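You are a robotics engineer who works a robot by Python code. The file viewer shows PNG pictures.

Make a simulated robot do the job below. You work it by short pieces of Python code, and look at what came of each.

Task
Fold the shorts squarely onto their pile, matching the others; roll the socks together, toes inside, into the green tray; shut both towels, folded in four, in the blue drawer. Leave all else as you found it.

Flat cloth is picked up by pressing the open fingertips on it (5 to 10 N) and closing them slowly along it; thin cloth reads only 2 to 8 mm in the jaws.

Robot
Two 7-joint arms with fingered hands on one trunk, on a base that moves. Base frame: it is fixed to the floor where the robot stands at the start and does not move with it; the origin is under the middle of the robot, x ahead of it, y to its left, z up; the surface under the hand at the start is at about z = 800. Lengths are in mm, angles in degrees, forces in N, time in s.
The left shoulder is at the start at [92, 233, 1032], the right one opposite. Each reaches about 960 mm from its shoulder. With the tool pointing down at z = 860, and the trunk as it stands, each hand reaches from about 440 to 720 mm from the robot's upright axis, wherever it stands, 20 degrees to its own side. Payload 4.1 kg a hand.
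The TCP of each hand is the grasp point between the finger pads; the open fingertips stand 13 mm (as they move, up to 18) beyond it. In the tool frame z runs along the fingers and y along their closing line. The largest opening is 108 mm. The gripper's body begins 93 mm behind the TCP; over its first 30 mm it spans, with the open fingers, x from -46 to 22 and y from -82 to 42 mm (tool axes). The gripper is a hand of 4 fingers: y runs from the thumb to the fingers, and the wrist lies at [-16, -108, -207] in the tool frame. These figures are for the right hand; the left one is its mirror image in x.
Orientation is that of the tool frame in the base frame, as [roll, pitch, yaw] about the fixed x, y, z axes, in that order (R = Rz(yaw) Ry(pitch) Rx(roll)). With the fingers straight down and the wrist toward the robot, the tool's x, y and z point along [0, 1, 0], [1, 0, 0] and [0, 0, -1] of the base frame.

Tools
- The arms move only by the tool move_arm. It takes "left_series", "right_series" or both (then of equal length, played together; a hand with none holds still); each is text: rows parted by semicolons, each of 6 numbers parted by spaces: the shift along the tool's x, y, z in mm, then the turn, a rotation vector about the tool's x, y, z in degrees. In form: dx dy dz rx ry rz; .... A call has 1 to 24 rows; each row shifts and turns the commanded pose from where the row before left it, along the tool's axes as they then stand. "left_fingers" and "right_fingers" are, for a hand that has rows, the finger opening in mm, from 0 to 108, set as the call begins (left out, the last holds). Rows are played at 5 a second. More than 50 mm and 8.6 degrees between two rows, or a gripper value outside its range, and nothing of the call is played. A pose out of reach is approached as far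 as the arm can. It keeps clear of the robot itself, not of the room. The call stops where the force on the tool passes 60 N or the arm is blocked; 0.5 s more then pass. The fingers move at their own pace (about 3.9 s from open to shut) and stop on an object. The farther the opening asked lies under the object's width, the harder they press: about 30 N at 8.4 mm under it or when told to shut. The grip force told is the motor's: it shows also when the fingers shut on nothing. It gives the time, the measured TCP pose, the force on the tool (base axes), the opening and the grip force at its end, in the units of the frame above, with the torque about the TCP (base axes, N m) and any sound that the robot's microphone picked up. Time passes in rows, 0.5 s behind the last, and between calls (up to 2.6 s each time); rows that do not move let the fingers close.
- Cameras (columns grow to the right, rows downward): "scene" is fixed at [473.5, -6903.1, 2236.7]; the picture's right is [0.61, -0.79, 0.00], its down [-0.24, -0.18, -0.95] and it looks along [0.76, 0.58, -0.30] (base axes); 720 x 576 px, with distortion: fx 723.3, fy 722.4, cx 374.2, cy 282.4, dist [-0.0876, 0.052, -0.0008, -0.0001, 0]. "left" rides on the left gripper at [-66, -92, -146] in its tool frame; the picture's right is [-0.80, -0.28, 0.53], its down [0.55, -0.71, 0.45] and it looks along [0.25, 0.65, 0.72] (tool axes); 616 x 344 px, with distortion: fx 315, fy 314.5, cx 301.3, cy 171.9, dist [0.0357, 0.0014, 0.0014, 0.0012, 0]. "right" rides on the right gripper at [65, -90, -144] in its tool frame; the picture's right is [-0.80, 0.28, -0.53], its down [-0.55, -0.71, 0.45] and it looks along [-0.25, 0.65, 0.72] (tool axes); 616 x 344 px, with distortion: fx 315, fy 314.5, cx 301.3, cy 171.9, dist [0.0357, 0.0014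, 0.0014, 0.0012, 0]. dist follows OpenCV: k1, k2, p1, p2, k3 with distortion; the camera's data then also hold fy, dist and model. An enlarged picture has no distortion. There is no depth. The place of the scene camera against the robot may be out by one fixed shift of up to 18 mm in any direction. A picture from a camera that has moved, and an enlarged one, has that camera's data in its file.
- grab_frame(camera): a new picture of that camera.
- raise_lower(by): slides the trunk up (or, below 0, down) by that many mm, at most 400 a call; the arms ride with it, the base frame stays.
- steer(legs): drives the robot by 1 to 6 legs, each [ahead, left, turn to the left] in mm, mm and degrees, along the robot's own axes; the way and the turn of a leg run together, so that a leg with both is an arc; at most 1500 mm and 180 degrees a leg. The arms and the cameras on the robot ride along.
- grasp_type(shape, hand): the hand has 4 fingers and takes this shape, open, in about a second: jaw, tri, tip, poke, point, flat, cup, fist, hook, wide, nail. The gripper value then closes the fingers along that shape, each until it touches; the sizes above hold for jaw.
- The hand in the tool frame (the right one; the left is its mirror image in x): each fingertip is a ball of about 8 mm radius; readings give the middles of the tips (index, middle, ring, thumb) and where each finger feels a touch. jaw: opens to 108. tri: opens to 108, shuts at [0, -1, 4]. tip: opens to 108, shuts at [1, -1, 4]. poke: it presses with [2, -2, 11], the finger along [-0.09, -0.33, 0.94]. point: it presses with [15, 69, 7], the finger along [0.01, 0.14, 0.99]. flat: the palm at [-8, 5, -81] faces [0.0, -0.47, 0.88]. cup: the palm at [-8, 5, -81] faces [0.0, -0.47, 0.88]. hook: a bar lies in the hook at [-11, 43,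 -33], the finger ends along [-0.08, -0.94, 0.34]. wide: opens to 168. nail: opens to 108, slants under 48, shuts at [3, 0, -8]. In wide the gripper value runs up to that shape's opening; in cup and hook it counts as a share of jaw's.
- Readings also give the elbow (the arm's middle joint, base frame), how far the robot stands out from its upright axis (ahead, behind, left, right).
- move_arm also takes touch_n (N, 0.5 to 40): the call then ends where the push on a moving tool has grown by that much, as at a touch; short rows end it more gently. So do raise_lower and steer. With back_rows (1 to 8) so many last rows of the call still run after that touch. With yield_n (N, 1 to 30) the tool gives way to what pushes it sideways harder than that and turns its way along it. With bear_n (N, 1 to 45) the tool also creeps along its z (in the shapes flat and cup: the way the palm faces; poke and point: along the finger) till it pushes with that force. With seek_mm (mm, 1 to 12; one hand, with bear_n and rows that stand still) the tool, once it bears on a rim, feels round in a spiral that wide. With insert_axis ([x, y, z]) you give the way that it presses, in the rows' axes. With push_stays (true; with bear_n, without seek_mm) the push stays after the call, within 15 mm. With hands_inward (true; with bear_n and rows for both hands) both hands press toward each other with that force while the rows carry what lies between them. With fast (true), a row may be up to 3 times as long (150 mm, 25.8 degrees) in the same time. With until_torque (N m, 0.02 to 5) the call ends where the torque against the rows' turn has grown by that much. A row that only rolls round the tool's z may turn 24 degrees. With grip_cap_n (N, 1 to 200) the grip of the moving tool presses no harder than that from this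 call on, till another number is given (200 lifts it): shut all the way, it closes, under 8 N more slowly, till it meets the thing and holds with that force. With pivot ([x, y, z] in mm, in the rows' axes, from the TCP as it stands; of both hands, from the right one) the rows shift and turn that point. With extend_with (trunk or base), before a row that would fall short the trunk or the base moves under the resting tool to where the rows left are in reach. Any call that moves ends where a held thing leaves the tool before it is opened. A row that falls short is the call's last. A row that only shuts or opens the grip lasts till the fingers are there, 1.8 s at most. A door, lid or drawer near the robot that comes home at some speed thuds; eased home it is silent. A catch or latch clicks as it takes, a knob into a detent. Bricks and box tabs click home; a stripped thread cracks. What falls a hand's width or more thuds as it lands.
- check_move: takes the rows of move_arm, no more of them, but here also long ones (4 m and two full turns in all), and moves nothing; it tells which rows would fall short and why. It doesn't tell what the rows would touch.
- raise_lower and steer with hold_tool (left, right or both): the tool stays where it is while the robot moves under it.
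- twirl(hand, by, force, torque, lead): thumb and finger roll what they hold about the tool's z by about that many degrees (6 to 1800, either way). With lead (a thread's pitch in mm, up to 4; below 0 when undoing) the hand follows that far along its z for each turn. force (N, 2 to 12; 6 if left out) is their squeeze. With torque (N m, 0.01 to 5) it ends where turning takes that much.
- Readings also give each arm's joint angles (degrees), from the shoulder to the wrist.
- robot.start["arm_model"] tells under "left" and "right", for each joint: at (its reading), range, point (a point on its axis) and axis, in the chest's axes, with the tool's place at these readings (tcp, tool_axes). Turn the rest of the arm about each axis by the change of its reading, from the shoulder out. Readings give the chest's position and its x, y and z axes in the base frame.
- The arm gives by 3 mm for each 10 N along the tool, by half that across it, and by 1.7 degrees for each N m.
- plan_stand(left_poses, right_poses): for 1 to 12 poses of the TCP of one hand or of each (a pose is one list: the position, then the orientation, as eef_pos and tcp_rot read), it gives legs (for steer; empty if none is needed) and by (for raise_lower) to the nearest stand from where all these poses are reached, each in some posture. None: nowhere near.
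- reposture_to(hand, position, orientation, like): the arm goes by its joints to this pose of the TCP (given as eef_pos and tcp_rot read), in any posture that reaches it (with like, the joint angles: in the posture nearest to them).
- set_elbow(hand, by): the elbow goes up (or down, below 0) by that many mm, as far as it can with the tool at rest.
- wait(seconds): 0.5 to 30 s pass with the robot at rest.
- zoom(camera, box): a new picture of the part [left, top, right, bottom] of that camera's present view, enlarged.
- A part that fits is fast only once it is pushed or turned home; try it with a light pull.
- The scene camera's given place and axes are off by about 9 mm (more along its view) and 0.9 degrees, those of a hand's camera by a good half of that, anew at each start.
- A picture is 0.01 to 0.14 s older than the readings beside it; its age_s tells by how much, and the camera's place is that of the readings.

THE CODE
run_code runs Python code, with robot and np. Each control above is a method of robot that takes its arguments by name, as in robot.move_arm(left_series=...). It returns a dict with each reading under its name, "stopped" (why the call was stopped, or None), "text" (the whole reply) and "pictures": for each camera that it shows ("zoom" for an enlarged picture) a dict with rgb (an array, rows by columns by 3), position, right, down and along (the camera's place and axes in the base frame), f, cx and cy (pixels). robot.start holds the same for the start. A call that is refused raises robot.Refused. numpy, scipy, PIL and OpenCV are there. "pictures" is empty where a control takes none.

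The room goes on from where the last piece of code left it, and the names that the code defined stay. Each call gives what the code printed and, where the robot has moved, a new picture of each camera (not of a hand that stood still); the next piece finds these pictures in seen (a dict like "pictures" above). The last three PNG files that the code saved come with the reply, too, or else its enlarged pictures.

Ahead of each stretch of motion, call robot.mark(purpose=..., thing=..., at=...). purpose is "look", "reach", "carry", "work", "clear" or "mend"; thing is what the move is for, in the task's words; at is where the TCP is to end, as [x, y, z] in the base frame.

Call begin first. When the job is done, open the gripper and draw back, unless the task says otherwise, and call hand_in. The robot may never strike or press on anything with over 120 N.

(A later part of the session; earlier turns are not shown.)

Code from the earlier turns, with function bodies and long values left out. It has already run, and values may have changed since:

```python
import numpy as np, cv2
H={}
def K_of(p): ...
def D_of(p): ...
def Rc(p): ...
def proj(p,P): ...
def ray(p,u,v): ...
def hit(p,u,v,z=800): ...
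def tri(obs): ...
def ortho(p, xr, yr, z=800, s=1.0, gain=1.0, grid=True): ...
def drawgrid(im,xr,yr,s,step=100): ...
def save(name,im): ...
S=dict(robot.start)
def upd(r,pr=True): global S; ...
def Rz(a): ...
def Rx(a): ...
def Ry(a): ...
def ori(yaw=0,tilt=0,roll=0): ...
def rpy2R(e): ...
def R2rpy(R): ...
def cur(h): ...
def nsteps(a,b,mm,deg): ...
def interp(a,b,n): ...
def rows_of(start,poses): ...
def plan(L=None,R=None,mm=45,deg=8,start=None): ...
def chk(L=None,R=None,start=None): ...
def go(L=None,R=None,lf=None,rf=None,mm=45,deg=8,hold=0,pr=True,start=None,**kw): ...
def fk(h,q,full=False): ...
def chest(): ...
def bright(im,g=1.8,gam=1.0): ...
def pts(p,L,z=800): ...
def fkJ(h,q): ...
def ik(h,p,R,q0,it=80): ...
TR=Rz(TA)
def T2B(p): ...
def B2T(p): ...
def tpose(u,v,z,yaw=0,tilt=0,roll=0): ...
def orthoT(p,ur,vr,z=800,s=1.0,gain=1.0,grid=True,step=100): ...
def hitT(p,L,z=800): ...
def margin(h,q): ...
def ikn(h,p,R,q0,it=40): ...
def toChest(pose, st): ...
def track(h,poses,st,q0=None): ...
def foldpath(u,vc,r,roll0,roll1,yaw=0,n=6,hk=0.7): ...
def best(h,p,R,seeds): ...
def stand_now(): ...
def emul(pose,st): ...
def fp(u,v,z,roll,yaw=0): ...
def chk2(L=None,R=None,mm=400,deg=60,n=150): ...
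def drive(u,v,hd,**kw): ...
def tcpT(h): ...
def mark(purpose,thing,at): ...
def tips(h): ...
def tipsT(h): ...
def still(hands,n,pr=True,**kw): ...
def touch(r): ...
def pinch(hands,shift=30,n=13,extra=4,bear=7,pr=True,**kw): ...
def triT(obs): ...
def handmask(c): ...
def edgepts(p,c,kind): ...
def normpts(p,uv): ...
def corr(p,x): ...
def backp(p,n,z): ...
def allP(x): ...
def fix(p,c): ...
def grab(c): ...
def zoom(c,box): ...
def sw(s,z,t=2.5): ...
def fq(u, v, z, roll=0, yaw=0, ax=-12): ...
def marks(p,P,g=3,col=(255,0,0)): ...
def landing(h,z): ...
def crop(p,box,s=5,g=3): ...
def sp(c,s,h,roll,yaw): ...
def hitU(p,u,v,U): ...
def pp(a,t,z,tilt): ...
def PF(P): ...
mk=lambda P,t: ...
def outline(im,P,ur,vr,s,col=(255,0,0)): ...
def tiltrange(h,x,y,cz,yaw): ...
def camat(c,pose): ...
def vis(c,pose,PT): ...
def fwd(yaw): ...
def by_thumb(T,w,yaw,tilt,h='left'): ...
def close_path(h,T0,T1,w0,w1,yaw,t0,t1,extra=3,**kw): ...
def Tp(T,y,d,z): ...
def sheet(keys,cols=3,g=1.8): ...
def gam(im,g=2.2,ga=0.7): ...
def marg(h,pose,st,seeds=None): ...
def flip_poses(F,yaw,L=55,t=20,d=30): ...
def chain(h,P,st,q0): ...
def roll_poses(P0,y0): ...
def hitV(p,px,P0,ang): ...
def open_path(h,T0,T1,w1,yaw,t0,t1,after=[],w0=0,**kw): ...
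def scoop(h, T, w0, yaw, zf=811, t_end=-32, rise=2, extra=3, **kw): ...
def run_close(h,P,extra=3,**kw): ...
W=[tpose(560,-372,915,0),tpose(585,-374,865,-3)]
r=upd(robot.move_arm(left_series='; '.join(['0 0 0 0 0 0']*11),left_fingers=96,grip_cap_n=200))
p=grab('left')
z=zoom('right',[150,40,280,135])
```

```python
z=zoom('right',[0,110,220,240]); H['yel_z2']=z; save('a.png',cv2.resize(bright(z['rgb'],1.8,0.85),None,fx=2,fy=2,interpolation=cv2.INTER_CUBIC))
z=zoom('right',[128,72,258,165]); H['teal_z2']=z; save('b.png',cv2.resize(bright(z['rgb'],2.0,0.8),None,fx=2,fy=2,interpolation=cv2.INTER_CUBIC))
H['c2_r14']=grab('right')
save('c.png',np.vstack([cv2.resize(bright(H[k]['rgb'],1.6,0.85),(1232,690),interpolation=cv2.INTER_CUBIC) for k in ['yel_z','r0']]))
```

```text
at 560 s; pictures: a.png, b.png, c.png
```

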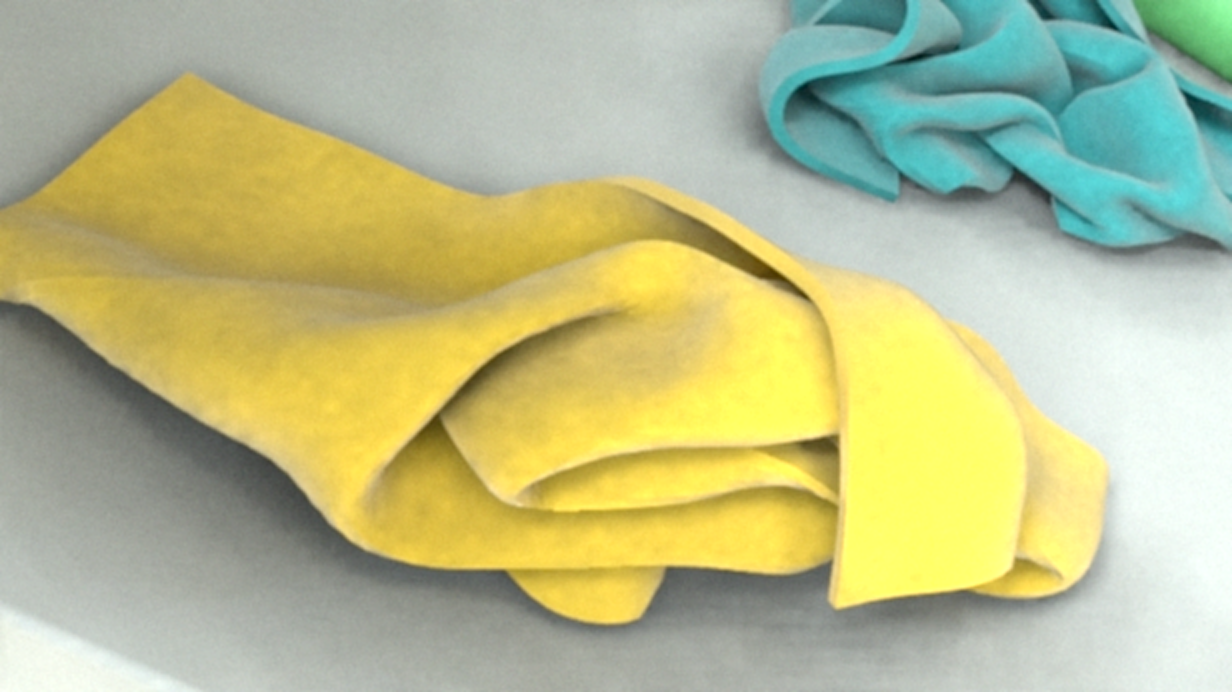

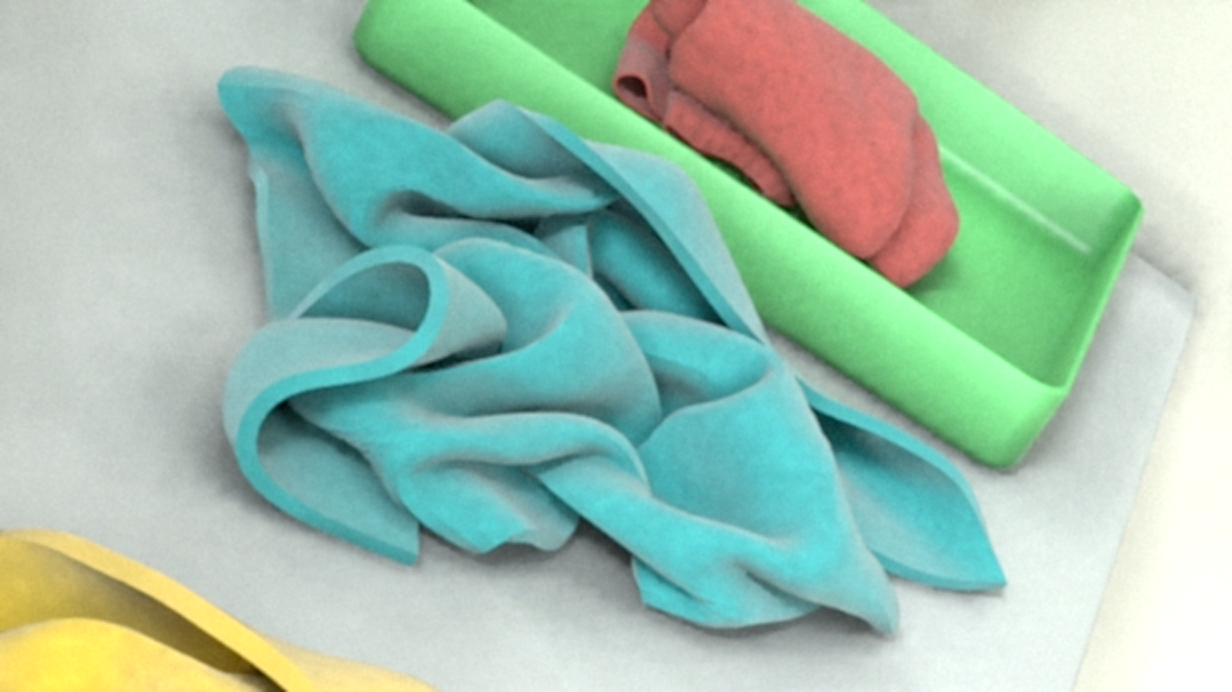

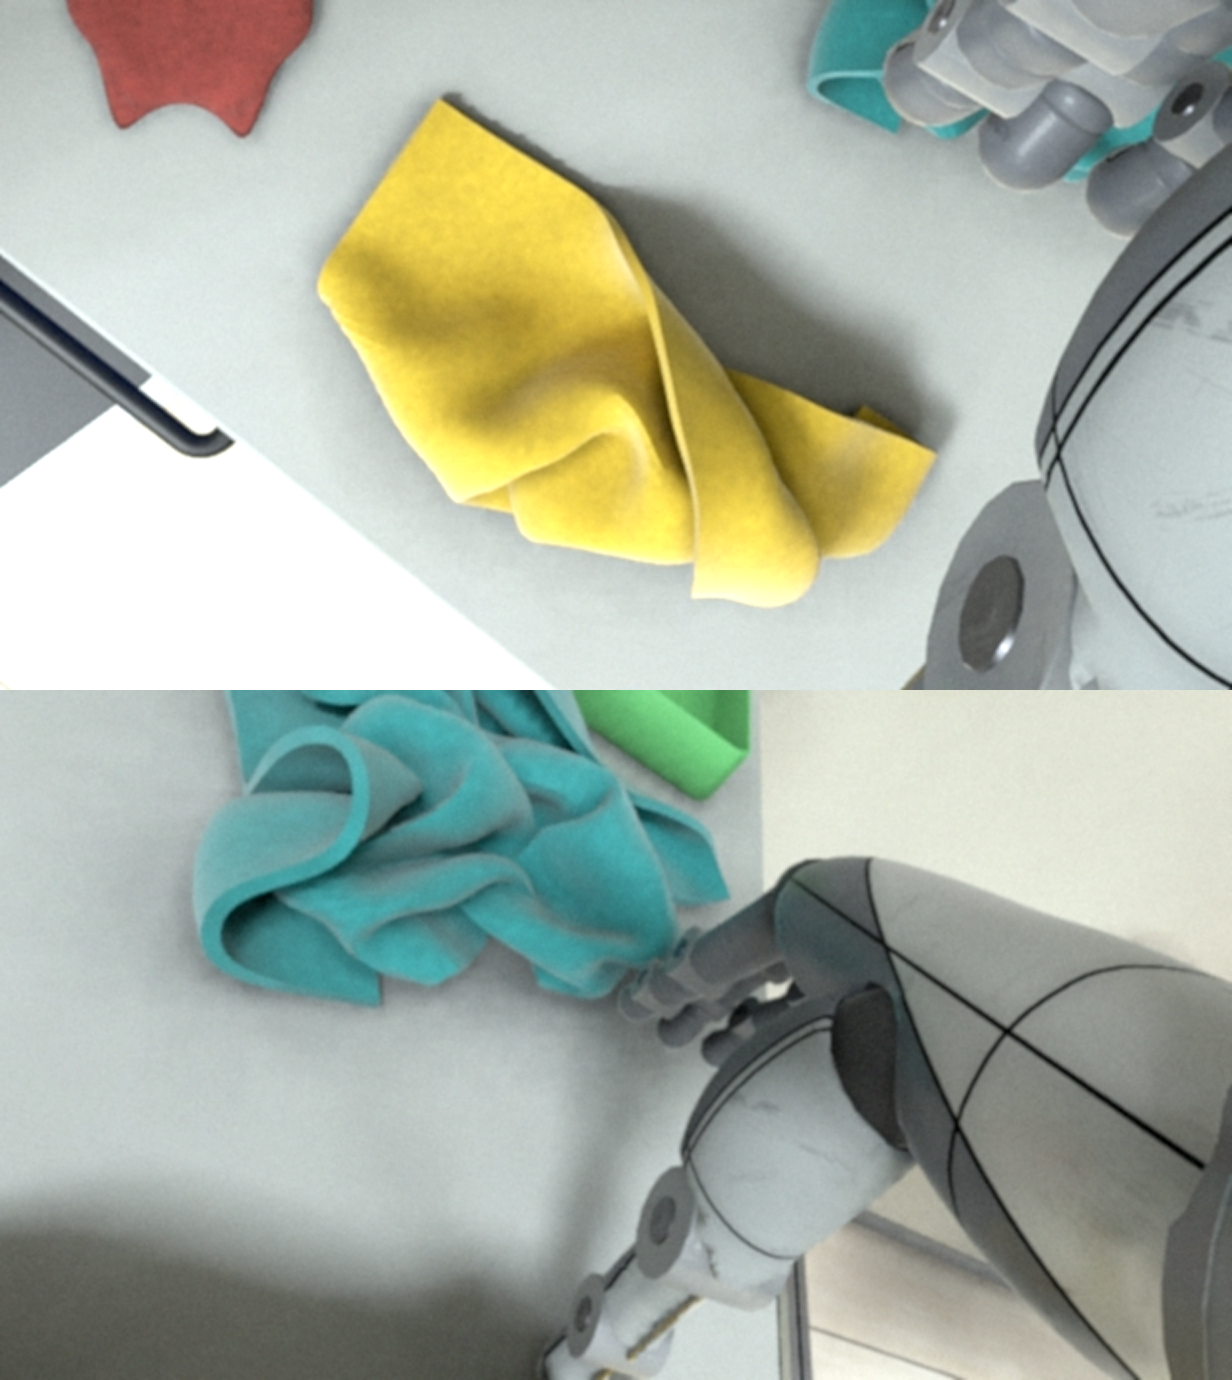

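```python
a=H['yel_z']; b=H['yel_z2']; print(a['rgb'].shape,b['rgb'].shape)
ca=np.array([(441,100),(520,152),(598,203),(625,245),(650,295),(665,370),(682,450),(695,510),(697,560),(693,598)])/2*[a['rgb'].shape[1]/616,a['rgb'].shape[0]/345]
cb=np.array([(190,72),(330,137),(490,197),(560,183),(625,178),(720,215),(810,285),(840,360),(842,480),(835,608)])/2
def dens(c,n=200):
    t=np.r_[0,np.cumsum(np.linalg.norm(np.diff(c,axis=0),axis=1))]; s=np.linspace(0,t[-1],n); return np.c_[np.interp(s,t,c[:,0]),np.interp(s,t,c[:,1])]
da=dens(ca); E=[]
for k,q in enumerate(cb):
    best_=None
    for j,pp in enumerate(da):
        X,e=tri([(a,*pp),(b,*q)]); err=np.abs(np.array(e)).sum()+0.02*abs(j-200*k/9)
        if best_ is None or err<best_[0]: best_=(err,B2T(X),j)
    E.append(best_[1]); print(k,np.round(best_[0],1),best_[1].round(0),best_[2])
E=np.array(E); print('edge len',np.linalg.norm(np.diff(E,axis=0),axis=1).sum())
print('A',end=''); triT([(a,*ca[0]),(b,*cb[0])]); print('B',end=''); triT([(a,*ca[-1]),(b,*cb[-1])])
save('a.png',np.vstack([cv2.resize(bright(H[k]['rgb'],1.6,0.85),(1232,690),interpolation=cv2.INTER_CUBIC) for k in ['r22','handle_z']]))
```

```text
(346, 616, 3) (346, 616, 3)
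0 1.9 [ 141. -225.  808.] 0
1 0.4 [ 146. -258.  807.] 27
2 1.3 [ 151. -297.  810.] 60
3 0.7 [ 147. -313.  830.] 75
4 0.4 [ 140. -329.  848.] 92
5 0.5 [ 116. -359.  872.] 128
6 0.6 [  92. -389.  885.] 164
7 0.6 [  79. -405.  881.] 181
8 0.6 [  68. -420.  857.] 191
9 0.3 [  59. -435.  828.] 197
edge len 295.0091620141352
A[ 141.  -225.5  807.9] [array([-0.5, -0.1]), array([1.1, 0.2])]
B[  56.9 -435.2  829.7] [array([-0.4, -0.1]), array([ 0.7, -0. ])]
at 560 s; pictures: a.png
```

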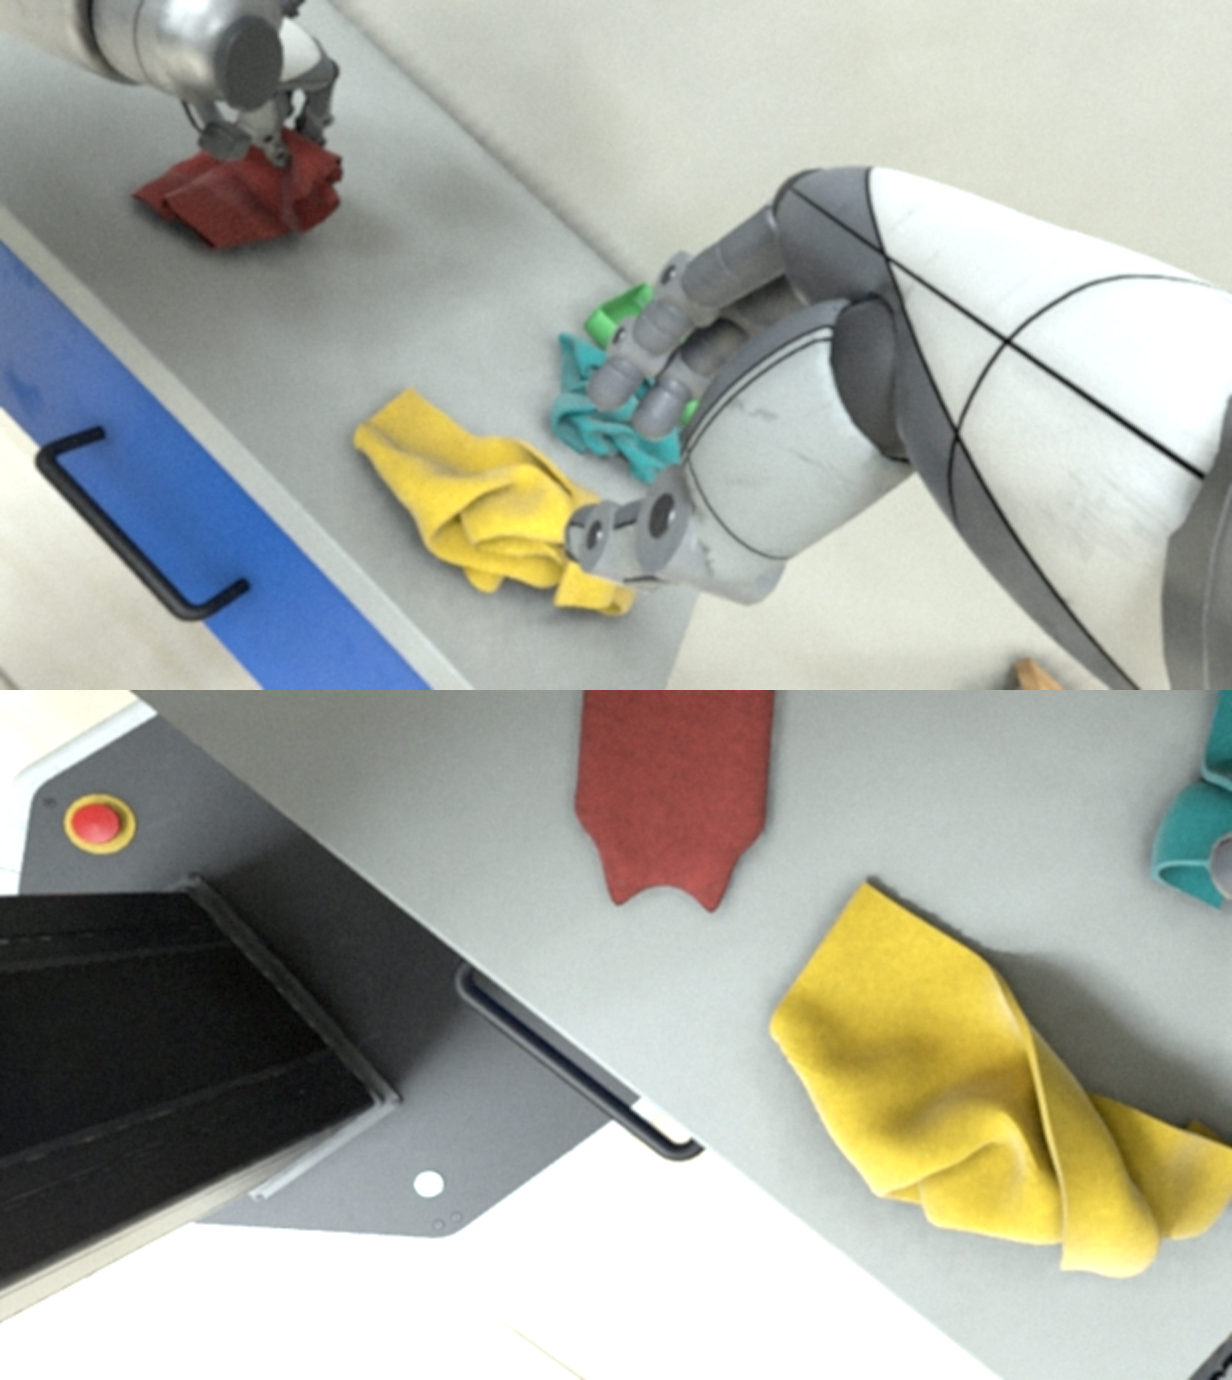

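```python
a=H['r22']; b=H['handle_z']; print(b['rgb'].shape)
sy=b['rgb'].shape[0]/345
print('bar left',end=''); triT([(a,45/2,460/2),(b,463/2,(985-690)/2*sy)])
print('bar right',end=''); triT([(a,192/2,612/2),(b,680/2,(1152-690)/2*sy)])
def hitU(p,px,u0):
    o=B2T(p['position']); out=[]
    for u,v in px:
        d=hitT(p,[(u,v)],500)[0]-o; out.append(o+d*(u0-o[0])/d[0])
    return np.array(out).round(0)
print('table edge',hitT(a,[(10/2,205/2),(470/2,688/2)],800))
for u0 in (0,10,20):
    print(u0,'posts',hitU(a,[(102/2,433/2),(245/2,585/2)],u0),'top',hitU(a,[(2/2,242/2),(432/2,686/2)],u0),'bottom',hitU(a,[(2/2,410/2),(262/2,686/2)],u0))
c=H['c2_r14']
print('right end',hitU(c,[(117,296),(86,343)],12))
t=H['teal_z2']; r0=H['r0']
print('teal corner1',end=''); triT([(t,415/2,563/2),(r0,381/2,(1005-690)/2)])
print('teal corner2',end=''); triT([(t,1005/2,583/2),(r0,729/2,(898-690)/2)])
print('teal corner3?',end=''); triT([(t,645/2,603/2),(r0,540/2,(985-690)/2)])
print('teal corner4?',end=''); triT([(t,482/2,552/2),(r0,430/2,(985-690)/2)])
```

```text
(346, 616, 3)
bar left[ -46.2 -106.4  695.2] [array([-0.5, -0.3]), array([0.6, 0.1])]
bar right[ -45.2 -256.2  695.8] [array([-0.2, -0.1]), array([0.3, 0.1])]
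table edge [[  -7.1   34.1  800. ]
 [ -14.6 -425.3  800. ]]
0 posts [[   0.  -95.  684.]
 [   0. -259.  681.]] top [[   0.   43.  757.]
 [   0. -410.  755.]] bottom [[   0.   -2.  612.]
 [   0. -317.  611.]]
10 posts [[  10.  -86.  667.]
 [  10. -255.  664.]] top [[  10.   57.  743.]
 [  10. -411.  740.]] bottom [[  10.   10.  593.]
 [  10. -315.  592.]]
20 posts [[  20.  -76.  650.]
 [  20. -251.  648.]] top [[  20.   71.  729.]
 [  20. -412.  726.]] bottom [[  20.   23.  574.]
 [  20. -313.  573.]]
right end [[  12. -445.  731.]
 [  12. -447.  601.]]
teal corner1[ 256.8 -377.9  804.4] [array([1. , 0.2]), array([-0.8, -0. ])]
teal corner2[ 399.2 -515.2  810.8] [array([-0.7,  0.6]), array([ 0.4, -0.4])]
teal corner3?[ 293.4 -428.1  804.8] [array([-0.4,  0.1]), array([ 0.3, -0.1])]
teal corner4?[ 267.7 -389.1  810.1] [array([0.9, 0.1]), array([-0.7,  0. ])]
at 560 s; pictures: none, as the robot has not moved
```

```python
GA=by_thumb([77,-253,812],46,8,0); print(B2T(GA[0]))
g=B2T(GA[0])
W=[tpose(340,-280,1050,0,-18),tpose(g[0]+15,g[1],900,8,-4),GA,tpose(90,-270,950,8),tpose(130,-270,1150,5,0),tpose(200,-230,1330,0,10)]
r=chk2(W,mm=150,n=400)
print(vis('left',W[0],[(257,-378,805),(399,-515,810),(450,-270,820),(270,-290,820),(470,-400,820)]))
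print(vis('left',W[1],[(141,-225,805),(151,-297,810),(77,-253,810)]))
```

```text
[ 107.97665633 -250.66617001  815.3       ]
    10 rows: every row is in reach
[(505, 266, ''), (536, 89, ''), (330, 172, ''), (421, 293, ''), (406, 103, '')]
[(327, 254, ''), (399, 208, ''), (381, 325, '')]
at 560 s; pictures: scene
```

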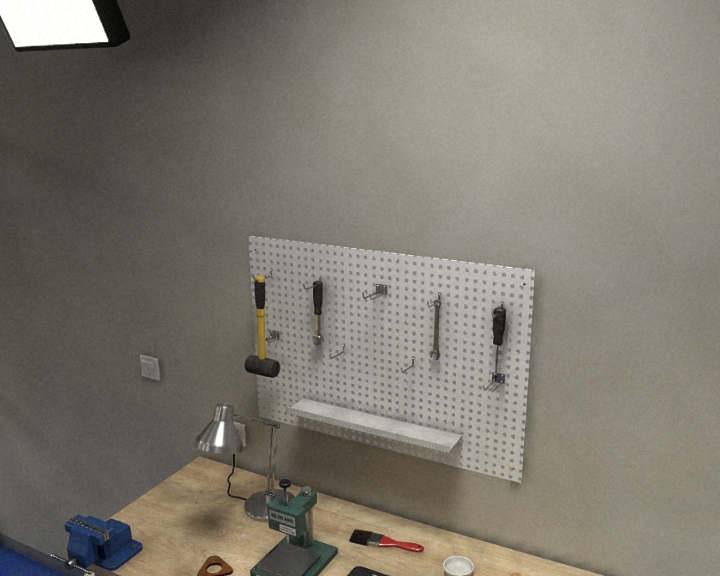

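```python
mark('reach','yellow towel',GA[0])
go([tpose(340,-275,1020,0,-18)],lf=46,pr=False)
H['teal_l']=grab('left'); H['teal_lz']=zoom('left',[295,55,600,335])
go([tpose(g[0]+5,g[1]+5,905,8,-4)])
p=grab('left'); H['c2_l15']=p
save('a.png',cv2.resize(bright(H['teal_lz']['rgb'],2.6,0.8),None,fx=2,fy=2,interpolation=cv2.INTER_CUBIC))
save('b.png',orthoT(p,(0,260),(-460,-170),z=806,s=3,gain=2.0,step=20))
```

```text
t 564.2 stopped None
  left [343.0, -221.1, 905.6] [-175.9, 0.1, 109.2] F [1.0, -1.9, -1.9] w 44.2 gf 0.1 J [97.2, 30.8, -104.1, 125.6, -107.2, 91.9, -13.4]
  right [171.7, -524.5, 1069.8] [157.8, -0.2, 98.5] F [0.6, -0.5, 1.8] w 30.8 gf 0.2 J [90.1, 115.0, -104.8, 141.1, -94.5, 10.0, -173.5]
at 564 s; pictures: scene, left, a.png, b.png
```

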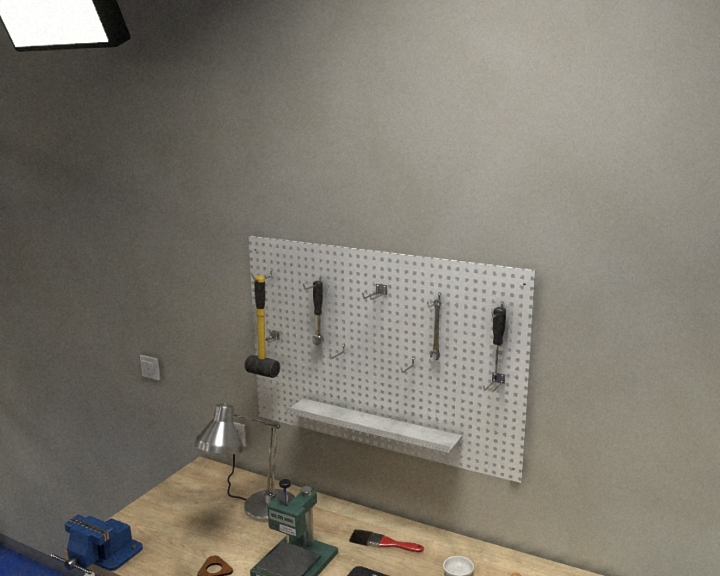

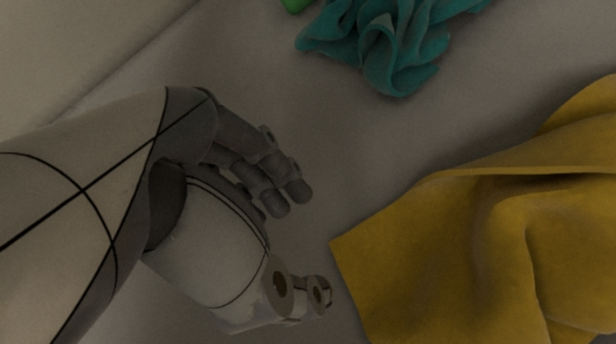

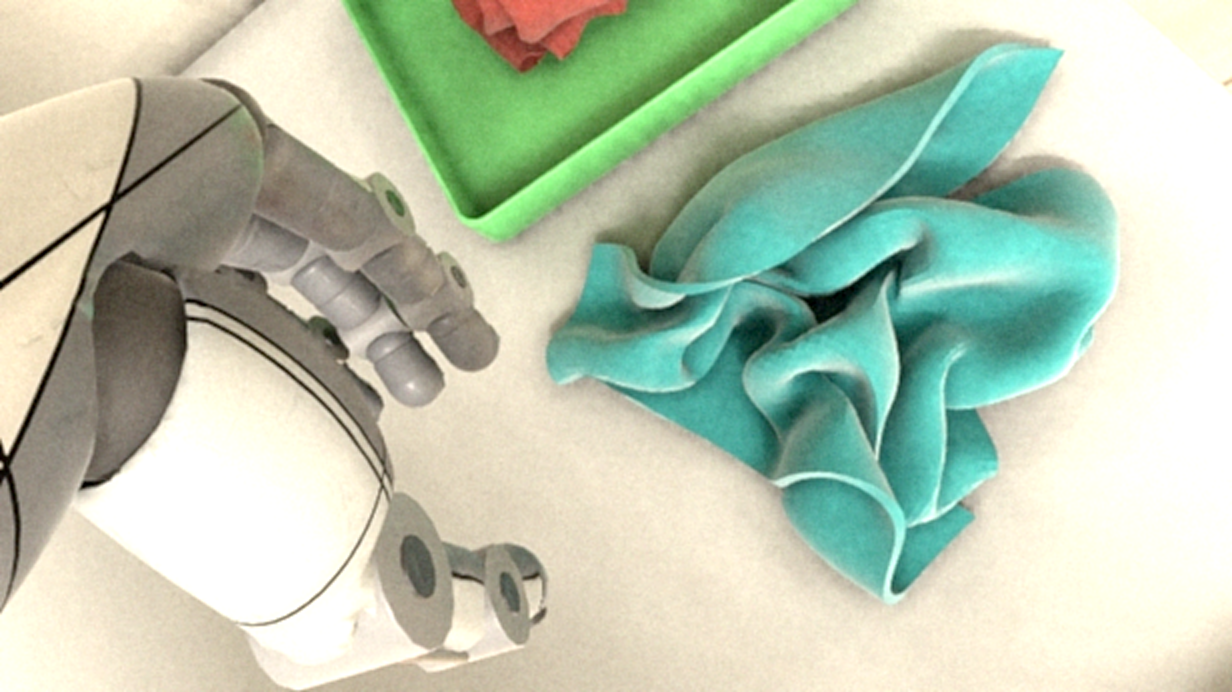

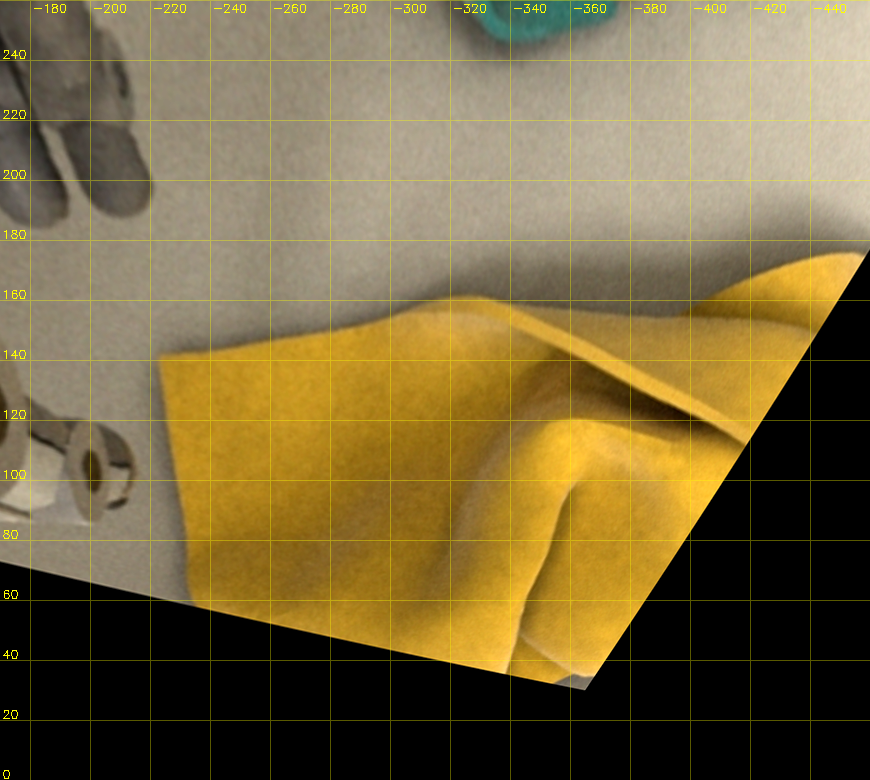

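```python
go([tpose(110,-247,850,8),tpose(110,-247,822,8)],mm=[30,14],pr=False)
still(['left'],6,bear_n=7,pr=False); print(tipsT('left'),S['left_contact_force'])
pinch(['left'],shift=14,n=8,extra=4,bear=7)
c=tcpT('left'); print(c)
mark('work','yellow towel',T2B([150,-260,1300]))
go([tpose(c[0]-3,c[1]-10,900,8)],mm=20)
z=zoom('right',[0,40,230,240]); save('a.png',cv2.resize(bright(z['rgb'],1.8,0.85),None,fx=2,fy=2,interpolation=cv2.INTER_CUBIC))
```

```text
[[ 141.5 -252.6  811.5]
 [ 139.8 -232.9  811.7]
 [ 137.8 -216.1  814.4]
 [  79.4 -247.9  812.4]] [1.0, -0.1, 4.5]
t 569.9 stopped None
  left [328.5, -225.7, 815.9] [179.8, -0.3, 108.7] F [1.2, -0.2, 6.4] w 0.0 gf 30.3 J [88.6, 19.5, -110.5, 117.4, -115.7, 94.3, -7.8]
  right [171.6, -524.2, 1070.2] [157.8, -0.2, 98.5] F [1.9, -0.3, 2.0] w 30.8 gf 0.1 J [90.1, 114.9, -104.7, 141.1, -94.5, 10.1, -173.3]
[  96.8 -248.7  815.9]
t 571.4 stopped None
  left [327.1, -235.4, 897.5] [-179.7, -0.1, 109.2] F [-0.4, -0.5, 0.5] w 0.0 gf 30.0 J [96.3, 24.0, -103.4, 122.7, -106.7, 96.7, -9.8]
  right [171.9, -524.1, 1070.2] [157.8, -0.2, 98.5] F [0.6, -0.4, 1.3] w 30.8 gf 0.1 J [90.0, 115.0, -104.6, 141.1, -94.5, 10.1, -173.4]
at 571 s; pictures: scene, left, a.png
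```

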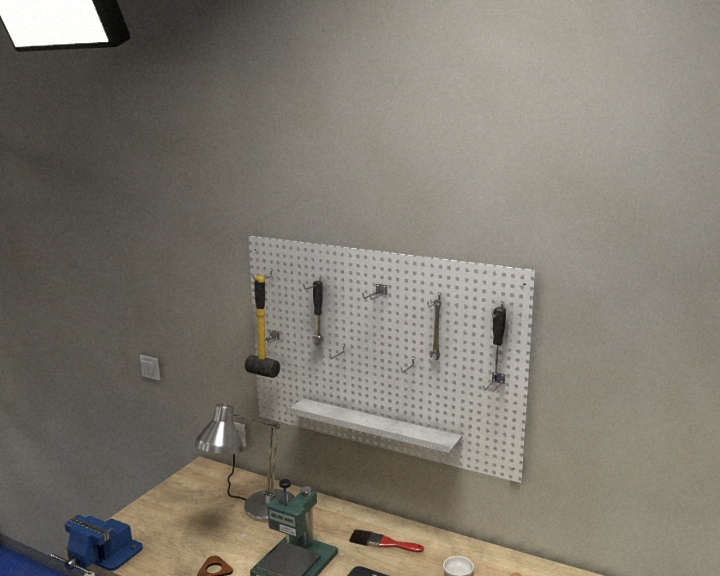

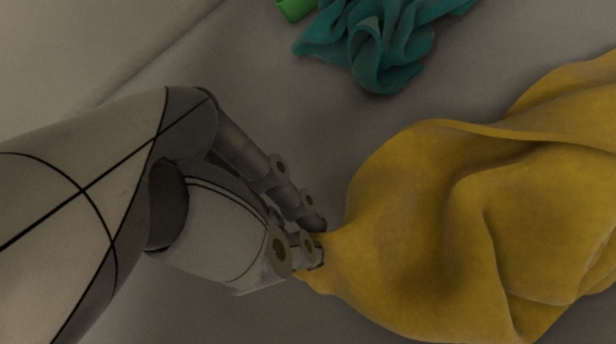

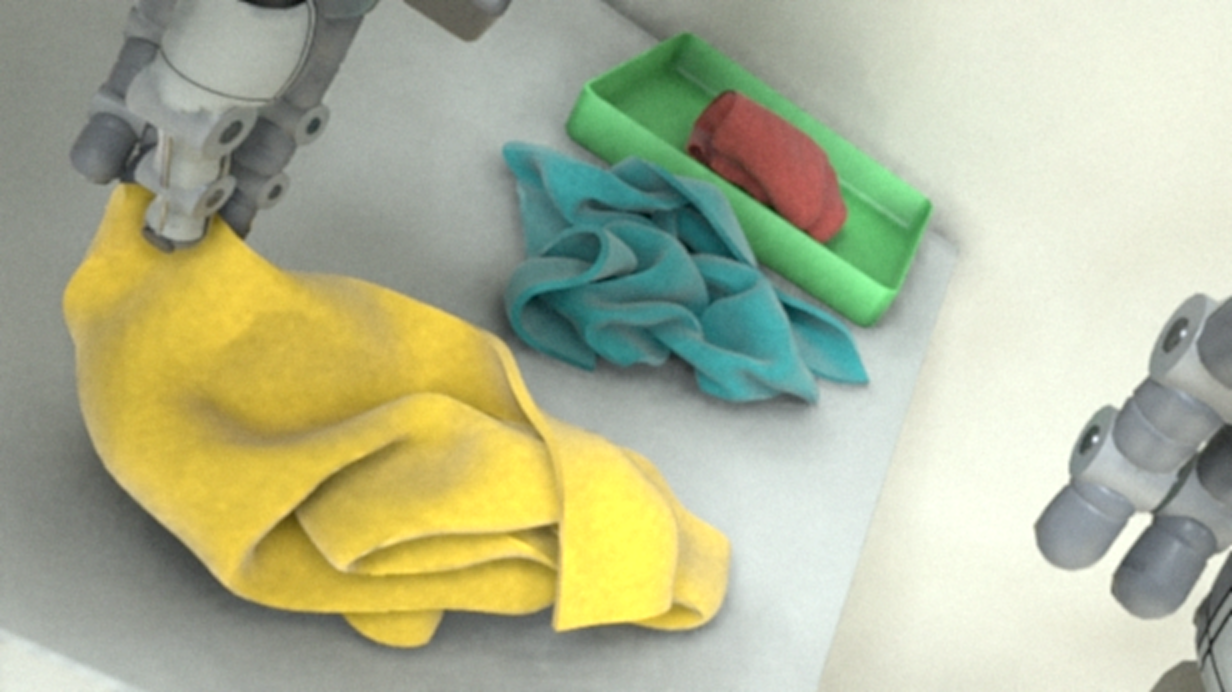

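```python
W=[tpose(110,-295,1020,4,2),tpose(150,-290,1170,-2,8),tpose(200,-250,1320,-8,18)]
r=chk2(W,mm=100,n=400)
if 'every row is in reach' in r['text']:
    mark('work','yellow towel',W[-1][0])
    go(W,mm=25)
    p=grab('right'); H['y_r1']=p; save('b.png',cv2.resize(bright(p['rgb'],1.8,0.8),None,fx=2,fy=2,interpolation=cv2.INTER_CUBIC))
    p=grab('left'); H['y_l1']=p; save('a.png',cv2.resize(bright(p['rgb'],2.2,0.8),None,fx=2,fy=2,interpolation=cv2.INTER_CUBIC))
```

```text
6 rows: every row is in reach
t 576.7 stopped None
  left [427.2, -205.8, 1320.6] [161.8, 0.1, 93.3] F [-0.9, 0.1, -2.5] w 0.0 gf 30.1 J [142.8, 61.8, -94.9, 119.3, -89.1, 103.1, -71.1]
  right [172.1, -524.0, 1069.9] [157.8, -0.2, 98.5] F [1.3, -0.4, 0.9] w 30.8 gf 0.0 J [84.4, 114.8, -99.1, 141.0, -94.3, 9.4, -173.1]
at 578 s; pictures: scene, left, b.png, a.png
```

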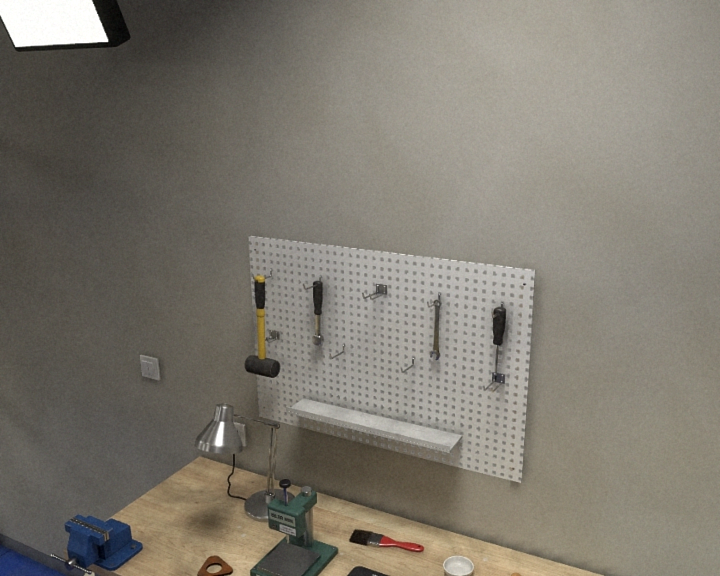

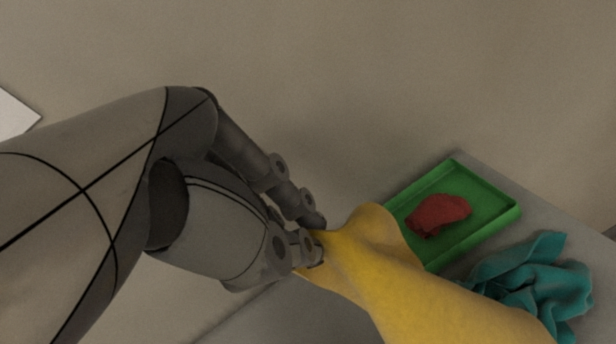

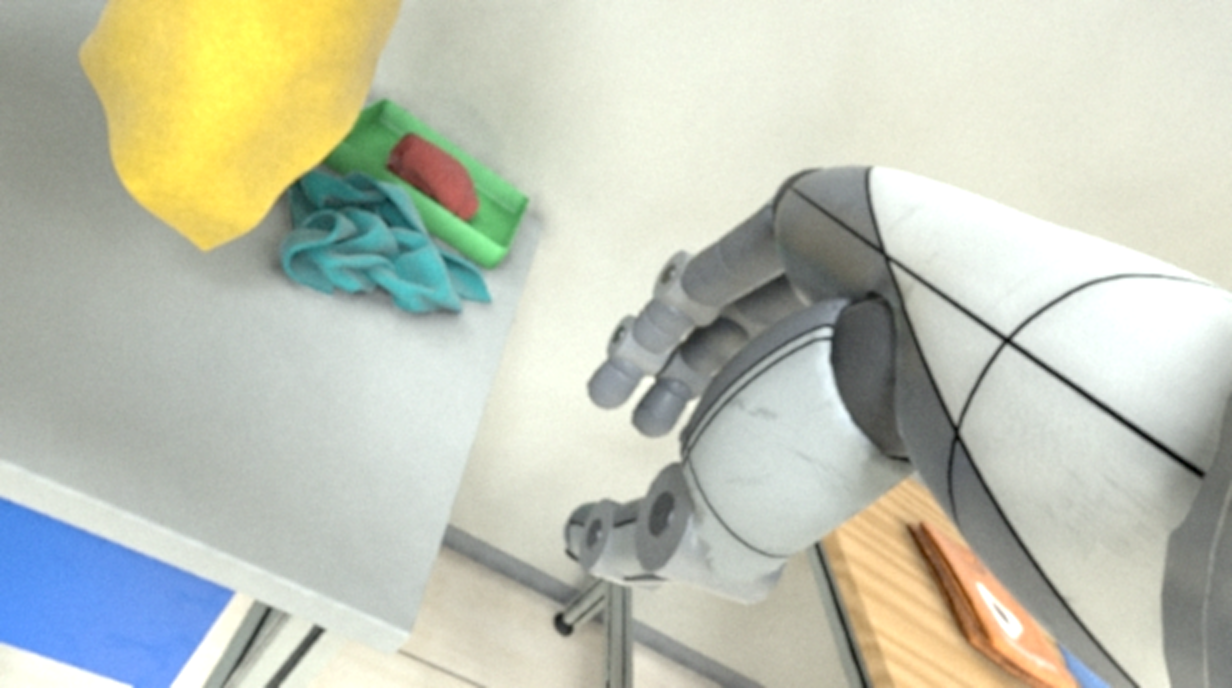

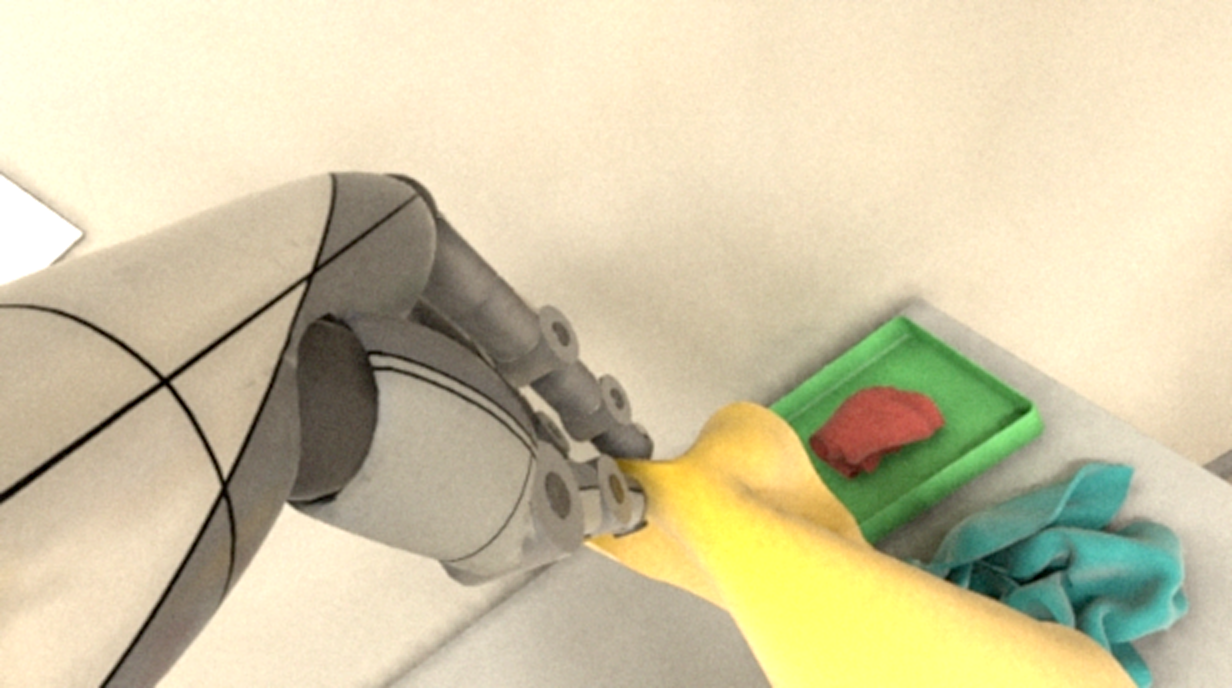

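```python
p=H['y_r1']
print(hitV(p,[(103,125),(40,27),(62,92),(197,10),(172,75)],(195,-255),35))
print(hitT(p,[(103,125)],800))
def hp(u,v,z,az,el=0,spin=0,h='right'):
    # fingertips point along azimuth az (table), el degrees downward; closing line horizontal (fingers on the outer/far side), spin about tool z
    zt=np.array([np.cos(np.radians(az))*np.cos(np.radians(el)),np.sin(np.radians(az))*np.cos(np.radians(el)),-np.sin(np.radians(el))])
    yt=np.array([*fwd(az-90 if h=='right' else az+90),0]); xt=np.cross(yt,zt)
    return (T2B([u,v,z]),TR@np.c_[xt,yt,zt]@Rz(spin))
S2=(-480,110,0,1220)
qR=np.array(S['right_joint angles']); seedsR=[qR,np.array([70,40,-70,100,-60,30,-90.]),np.array([50,30,-30,100,0,30,0.])]
print('now R',qR)
for az,el in [(90,90),(90,60),(90,30),(90,0),(60,0),(60,30),(30,0),(120,0),(120,30),(45,45)]:
    P=hp(80,110,1050,az,el); o=[]
    for sd in seedsR:
        b=marg('right',P,S2,[sd]); o.append((round(b[0]),None if b[1] is None else b[1].round(0).astype(int).tolist()))
    print(az,el,o)
```

```text
[[ 215. -283.  810.]
 [ 156. -200.  936.]
 [ 179. -232.  852.]
 [ 244. -324. 1047.]
 [ 249. -332.  937.]]
[[ 227.7 -278.9  800. ]]
now R [  84.4  114.8  -99.1  141.   -94.3    9.4 -173.1]
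90 90 [(18, [81, 38, -59, 109, -126, 97, -99]), (36, [111, 41, -98, 108, -108, 67, -83]), (-1, None)]
90 60 [(27, [95, 56, -88, 117, -123, 49, -70]), (27, [99, 55, -92, 117, -123, 46, -68]), (3, [35, -2, -20, 128, 14, -112, 54])]
90 30 [(24, [66, 62, -67, 120, -140, 30, -60]), (25, [63, 61, -63, 119, -137, 31, -65]), (12, [22, 8, -16, 132, 33, -81, 67])]
90 0 [(36, [65, 59, -95, 108, -80, -33, -114]), (36, [45, 56, -67, 108, -84, -15, -121]), (17, [12, 14, -19, 127, 48, -44, 71])]
60 0 [(8, [0, -4, -7, 125, -156, 40, -113]), (20, [84, 43, -127, 124, -37, -89, -136]), (10, [-3, -13, -26, 129, -3, -42, 80])]
60 30 [(1, [57, 46, -53, 134, -163, 81, -40]), (1, [61, 48, -58, 134, -163, 81, -36]), (7, [13, -16, -25, 132, -16, -83, 70])]
30 0 [(-1, None), (-1, None), (10, [-5, -13, -27, 133, 134, 47, -70])]
120 0 [(2, [30, 30, -30, 86, -55, 51, -170]), (12, [26, 6, 2, 84, -87, 78, -160]), (36, [75, 56, -105, 108, 56, 37, 106])]
120 30 [(7, [52, 51, -56, 96, -59, 36, -165]), (11, [48, 48, -47, 95, -67, 42, -161]), (26, [52, 54, -51, 118, 93, -34, 51])]
45 45 [(3, [62, 33, -49, 129, -158, 112, -46]), (19, [99, 39, -90, 125, -137, 91, -7]), (3, [22, -20, -31, 124, -38, -100, 76])]
at 578 s; pictures: none, as the robot has not moved
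```

```python
PT=[(60+du,230+dv,z) for z in (870,1000,1130,1250) for du,dv in ((0,0),(-70,0),(70,0),(0,-80))]
out=[]
for u in (-20,40):
 for v in (-40,-110):
  for z in (1020,1100):
   for az in (75,90,105):
    for el in (15,30,45):
     for sp in (0,-20,20):
        P=hp(u,v,z,az,el,sp); V=vis('right',P,PT); n=sum(1 for a in V if a[2]=='')
        if n>=13:
            p_,R_=toChest(P,S2); q,e,_=ikn('right',p_,R_,np.array([80,60,-85,120,-110,35,-90.]),60)
            if e<3: out.append((n,round(margin('right',q)),(u,v,z,az,el,sp),q.round(0).astype(int).tolist()))
for o in sorted(out,key=lambda x:-(x[0]*10+min(x[1],25)))[:12]: print(o)
```

```text
(16, 30, (-20, -110, 1020, 90, 15, -20), [52, 91, -88, 114, -128, -41, -94])
(16, 19, (-20, -110, 1100, 90, 30, -20), [102, 102, -121, 125, -139, -23, -78])
(15, 26, (40, -110, 1020, 105, 15, -20), [77, 78, -111, 95, -138, -56, -76])
(15, 24, (40, -40, 1100, 105, 30, -20), [103, 81, -120, 111, -140, -33, -72])
(15, 23, (-20, -40, 1020, 90, 15, -20), [24, 80, -48, 121, -140, -18, -86])
(15, 23, (-20, -40, 1100, 105, 30, 0), [21, 74, -23, 121, -67, 35, -149])
(15, 22, (-20, -110, 1100, 105, 15, 20), [8, 81, -18, 116, -45, 39, -150])
(15, 19, (-20, -110, 1020, 105, 15, -20), [64, 86, -96, 106, -145, -50, -76])
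(14, 40, (40, -110, 1020, 90, 15, -20), [70, 84, -107, 104, -123, -46, -92])
(15, 14, (-20, -40, 1100, 90, 30, -20), [68, 95, -83, 130, -122, -10, -94])
(14, 24, (-20, -40, 1100, 105, 15, 20), [19, 74, -25, 120, -63, 36, -130])
(16, 4, (-20, -110, 1100, 105, 30, -20), [22, 16, 33, 110, -90, 104, -168])
at 578 s; pictures: none, as the robot has not moved
```

```python
PL=tpose(60,230,1345,22,24); PR=hp(-10,-70,1070,92,30,-5)
print(vis('right',PR,PT))
for h,P in (('left',PL),('right',PR)):
    b=marg(h,P,S2,[np.array(S[h+'_joint angles']),np.array([80,60,-85,120,-110,35,-90.])]); print(h,b[0],b[1])
r=chk2([emul(PL,S2)],[emul(PR,S2)],mm=60,deg=10,n=400)
print(B2T(emul(PL,S2)[0]),B2T(emul(PR,S2)[0]))
```

```text
[(216, 267, ''), (189, 309, ''), (238, 233, ''), (253, 273, ''), (165, 212, ''), (127, 255, ''), (195, 178, ''), (203, 213, ''), (93, 137, ''), (36, 177, ''), (137, 106, ''), (130, 128, ''), (-5, 35, 'X'), (-97, 67, 'X'), (60, 12, ''), (26, 6, '')]
left 23.44544056279507 [ 140.51590592   58.74696273  -96.49620321  111.19849178 -100.08169286
   91.55455944  -83.6524718 ]
right 20.23469333820809 [  10.13089328   78.62196567  -21.38844602  123.76530666  -72.79027373
   21.00874168 -147.74916009]
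    7 rows: right hand would fall short: row 2 (row 2: joint 7 at its end (1 is at the shoulder); short by 4.0 mm and 4.0 degrees; another posture of the arm reaches the last pose; with extend_with the robot looks for a place from which the rows are in reach)
[ 233.82806306 -328.74738708 1344.1       ] [ -19.54443548 -503.96832471 1069.1       ]
at 582 s; pictures: scene
```

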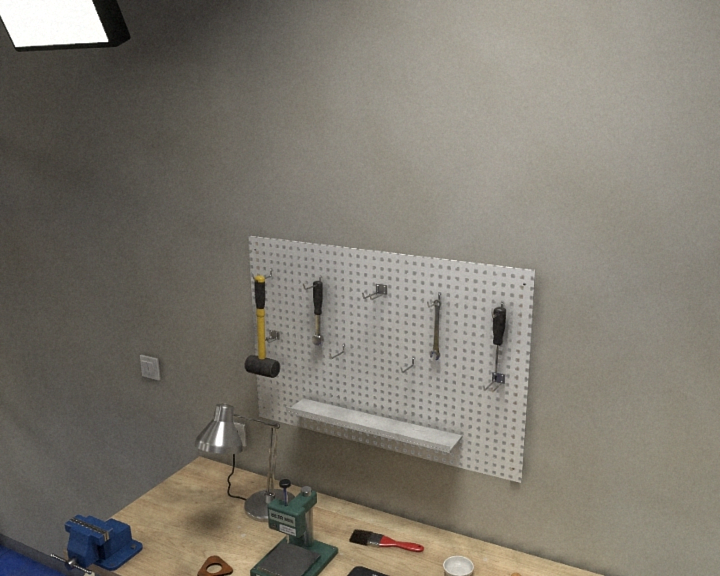

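```python
mark('carry','yellow towel',PL[0])
r=drive(-480,110,0)
print(tcpT('left'),tcpT('right'))
for mid in [tpose(-40,-120,1070,15,5,20),tpose(-40,-120,1070,5,5,25),tpose(-30,-110,1070,0,10,30)]:
    r=chk2([tpose(20,250,1340,28,20),PL],[mid,PR],mm=40,deg=8,n=300)
    if 'every row is in reach' in r['text']: break
else: mid=None
if mid is not None:
    mark('reach','yellow towel',PR[0])
    go([tpose(20,250,1340,28,20),PL],[mid,PR],rf=50,mm=25)
    p=grab('right'); H['y_r2']=p; save('b.png',cv2.resize(bright(p['rgb'],1.6,0.8),None,fx=2,fy=2,interpolation=cv2.INTER_CUBIC))
    p=grab('left'); H['y_l2']=p; save('a.png',cv2.resize(bright(p['rgb'],2.2,0.8),None,fx=2,fy=2,interpolation=cv2.INTER_CUBIC))
```

```text
drive None [-4.8090e+02  1.1440e+02  2.0000e-01  1.2191e+03]
[ -17.9  268.5 1320.1] [ -71.9 -136.1 1069.8]
    11 rows: every row is in reach
t 589.5 stopped None
  left [200.5, 237.5, 1345.2] [155.8, 0.0, 122.8] F [0.9, 0.1, -3.2] w 0.0 gf 29.8 J [139.1, 59.2, -93.3, 111.9, -100.8, 93.8, -83.7]
  right [189.6, -70.9, 1070.0] [171.1, -59.5, 113.2] F [1.2, 1.1, 3.1] w 45.6 gf 0.2 J [17.2, 88.7, -38.7, 127.9, -46.2, 7.1, -173.6]
at 591 s; pictures: scene, right, left, b.png, a.png
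```

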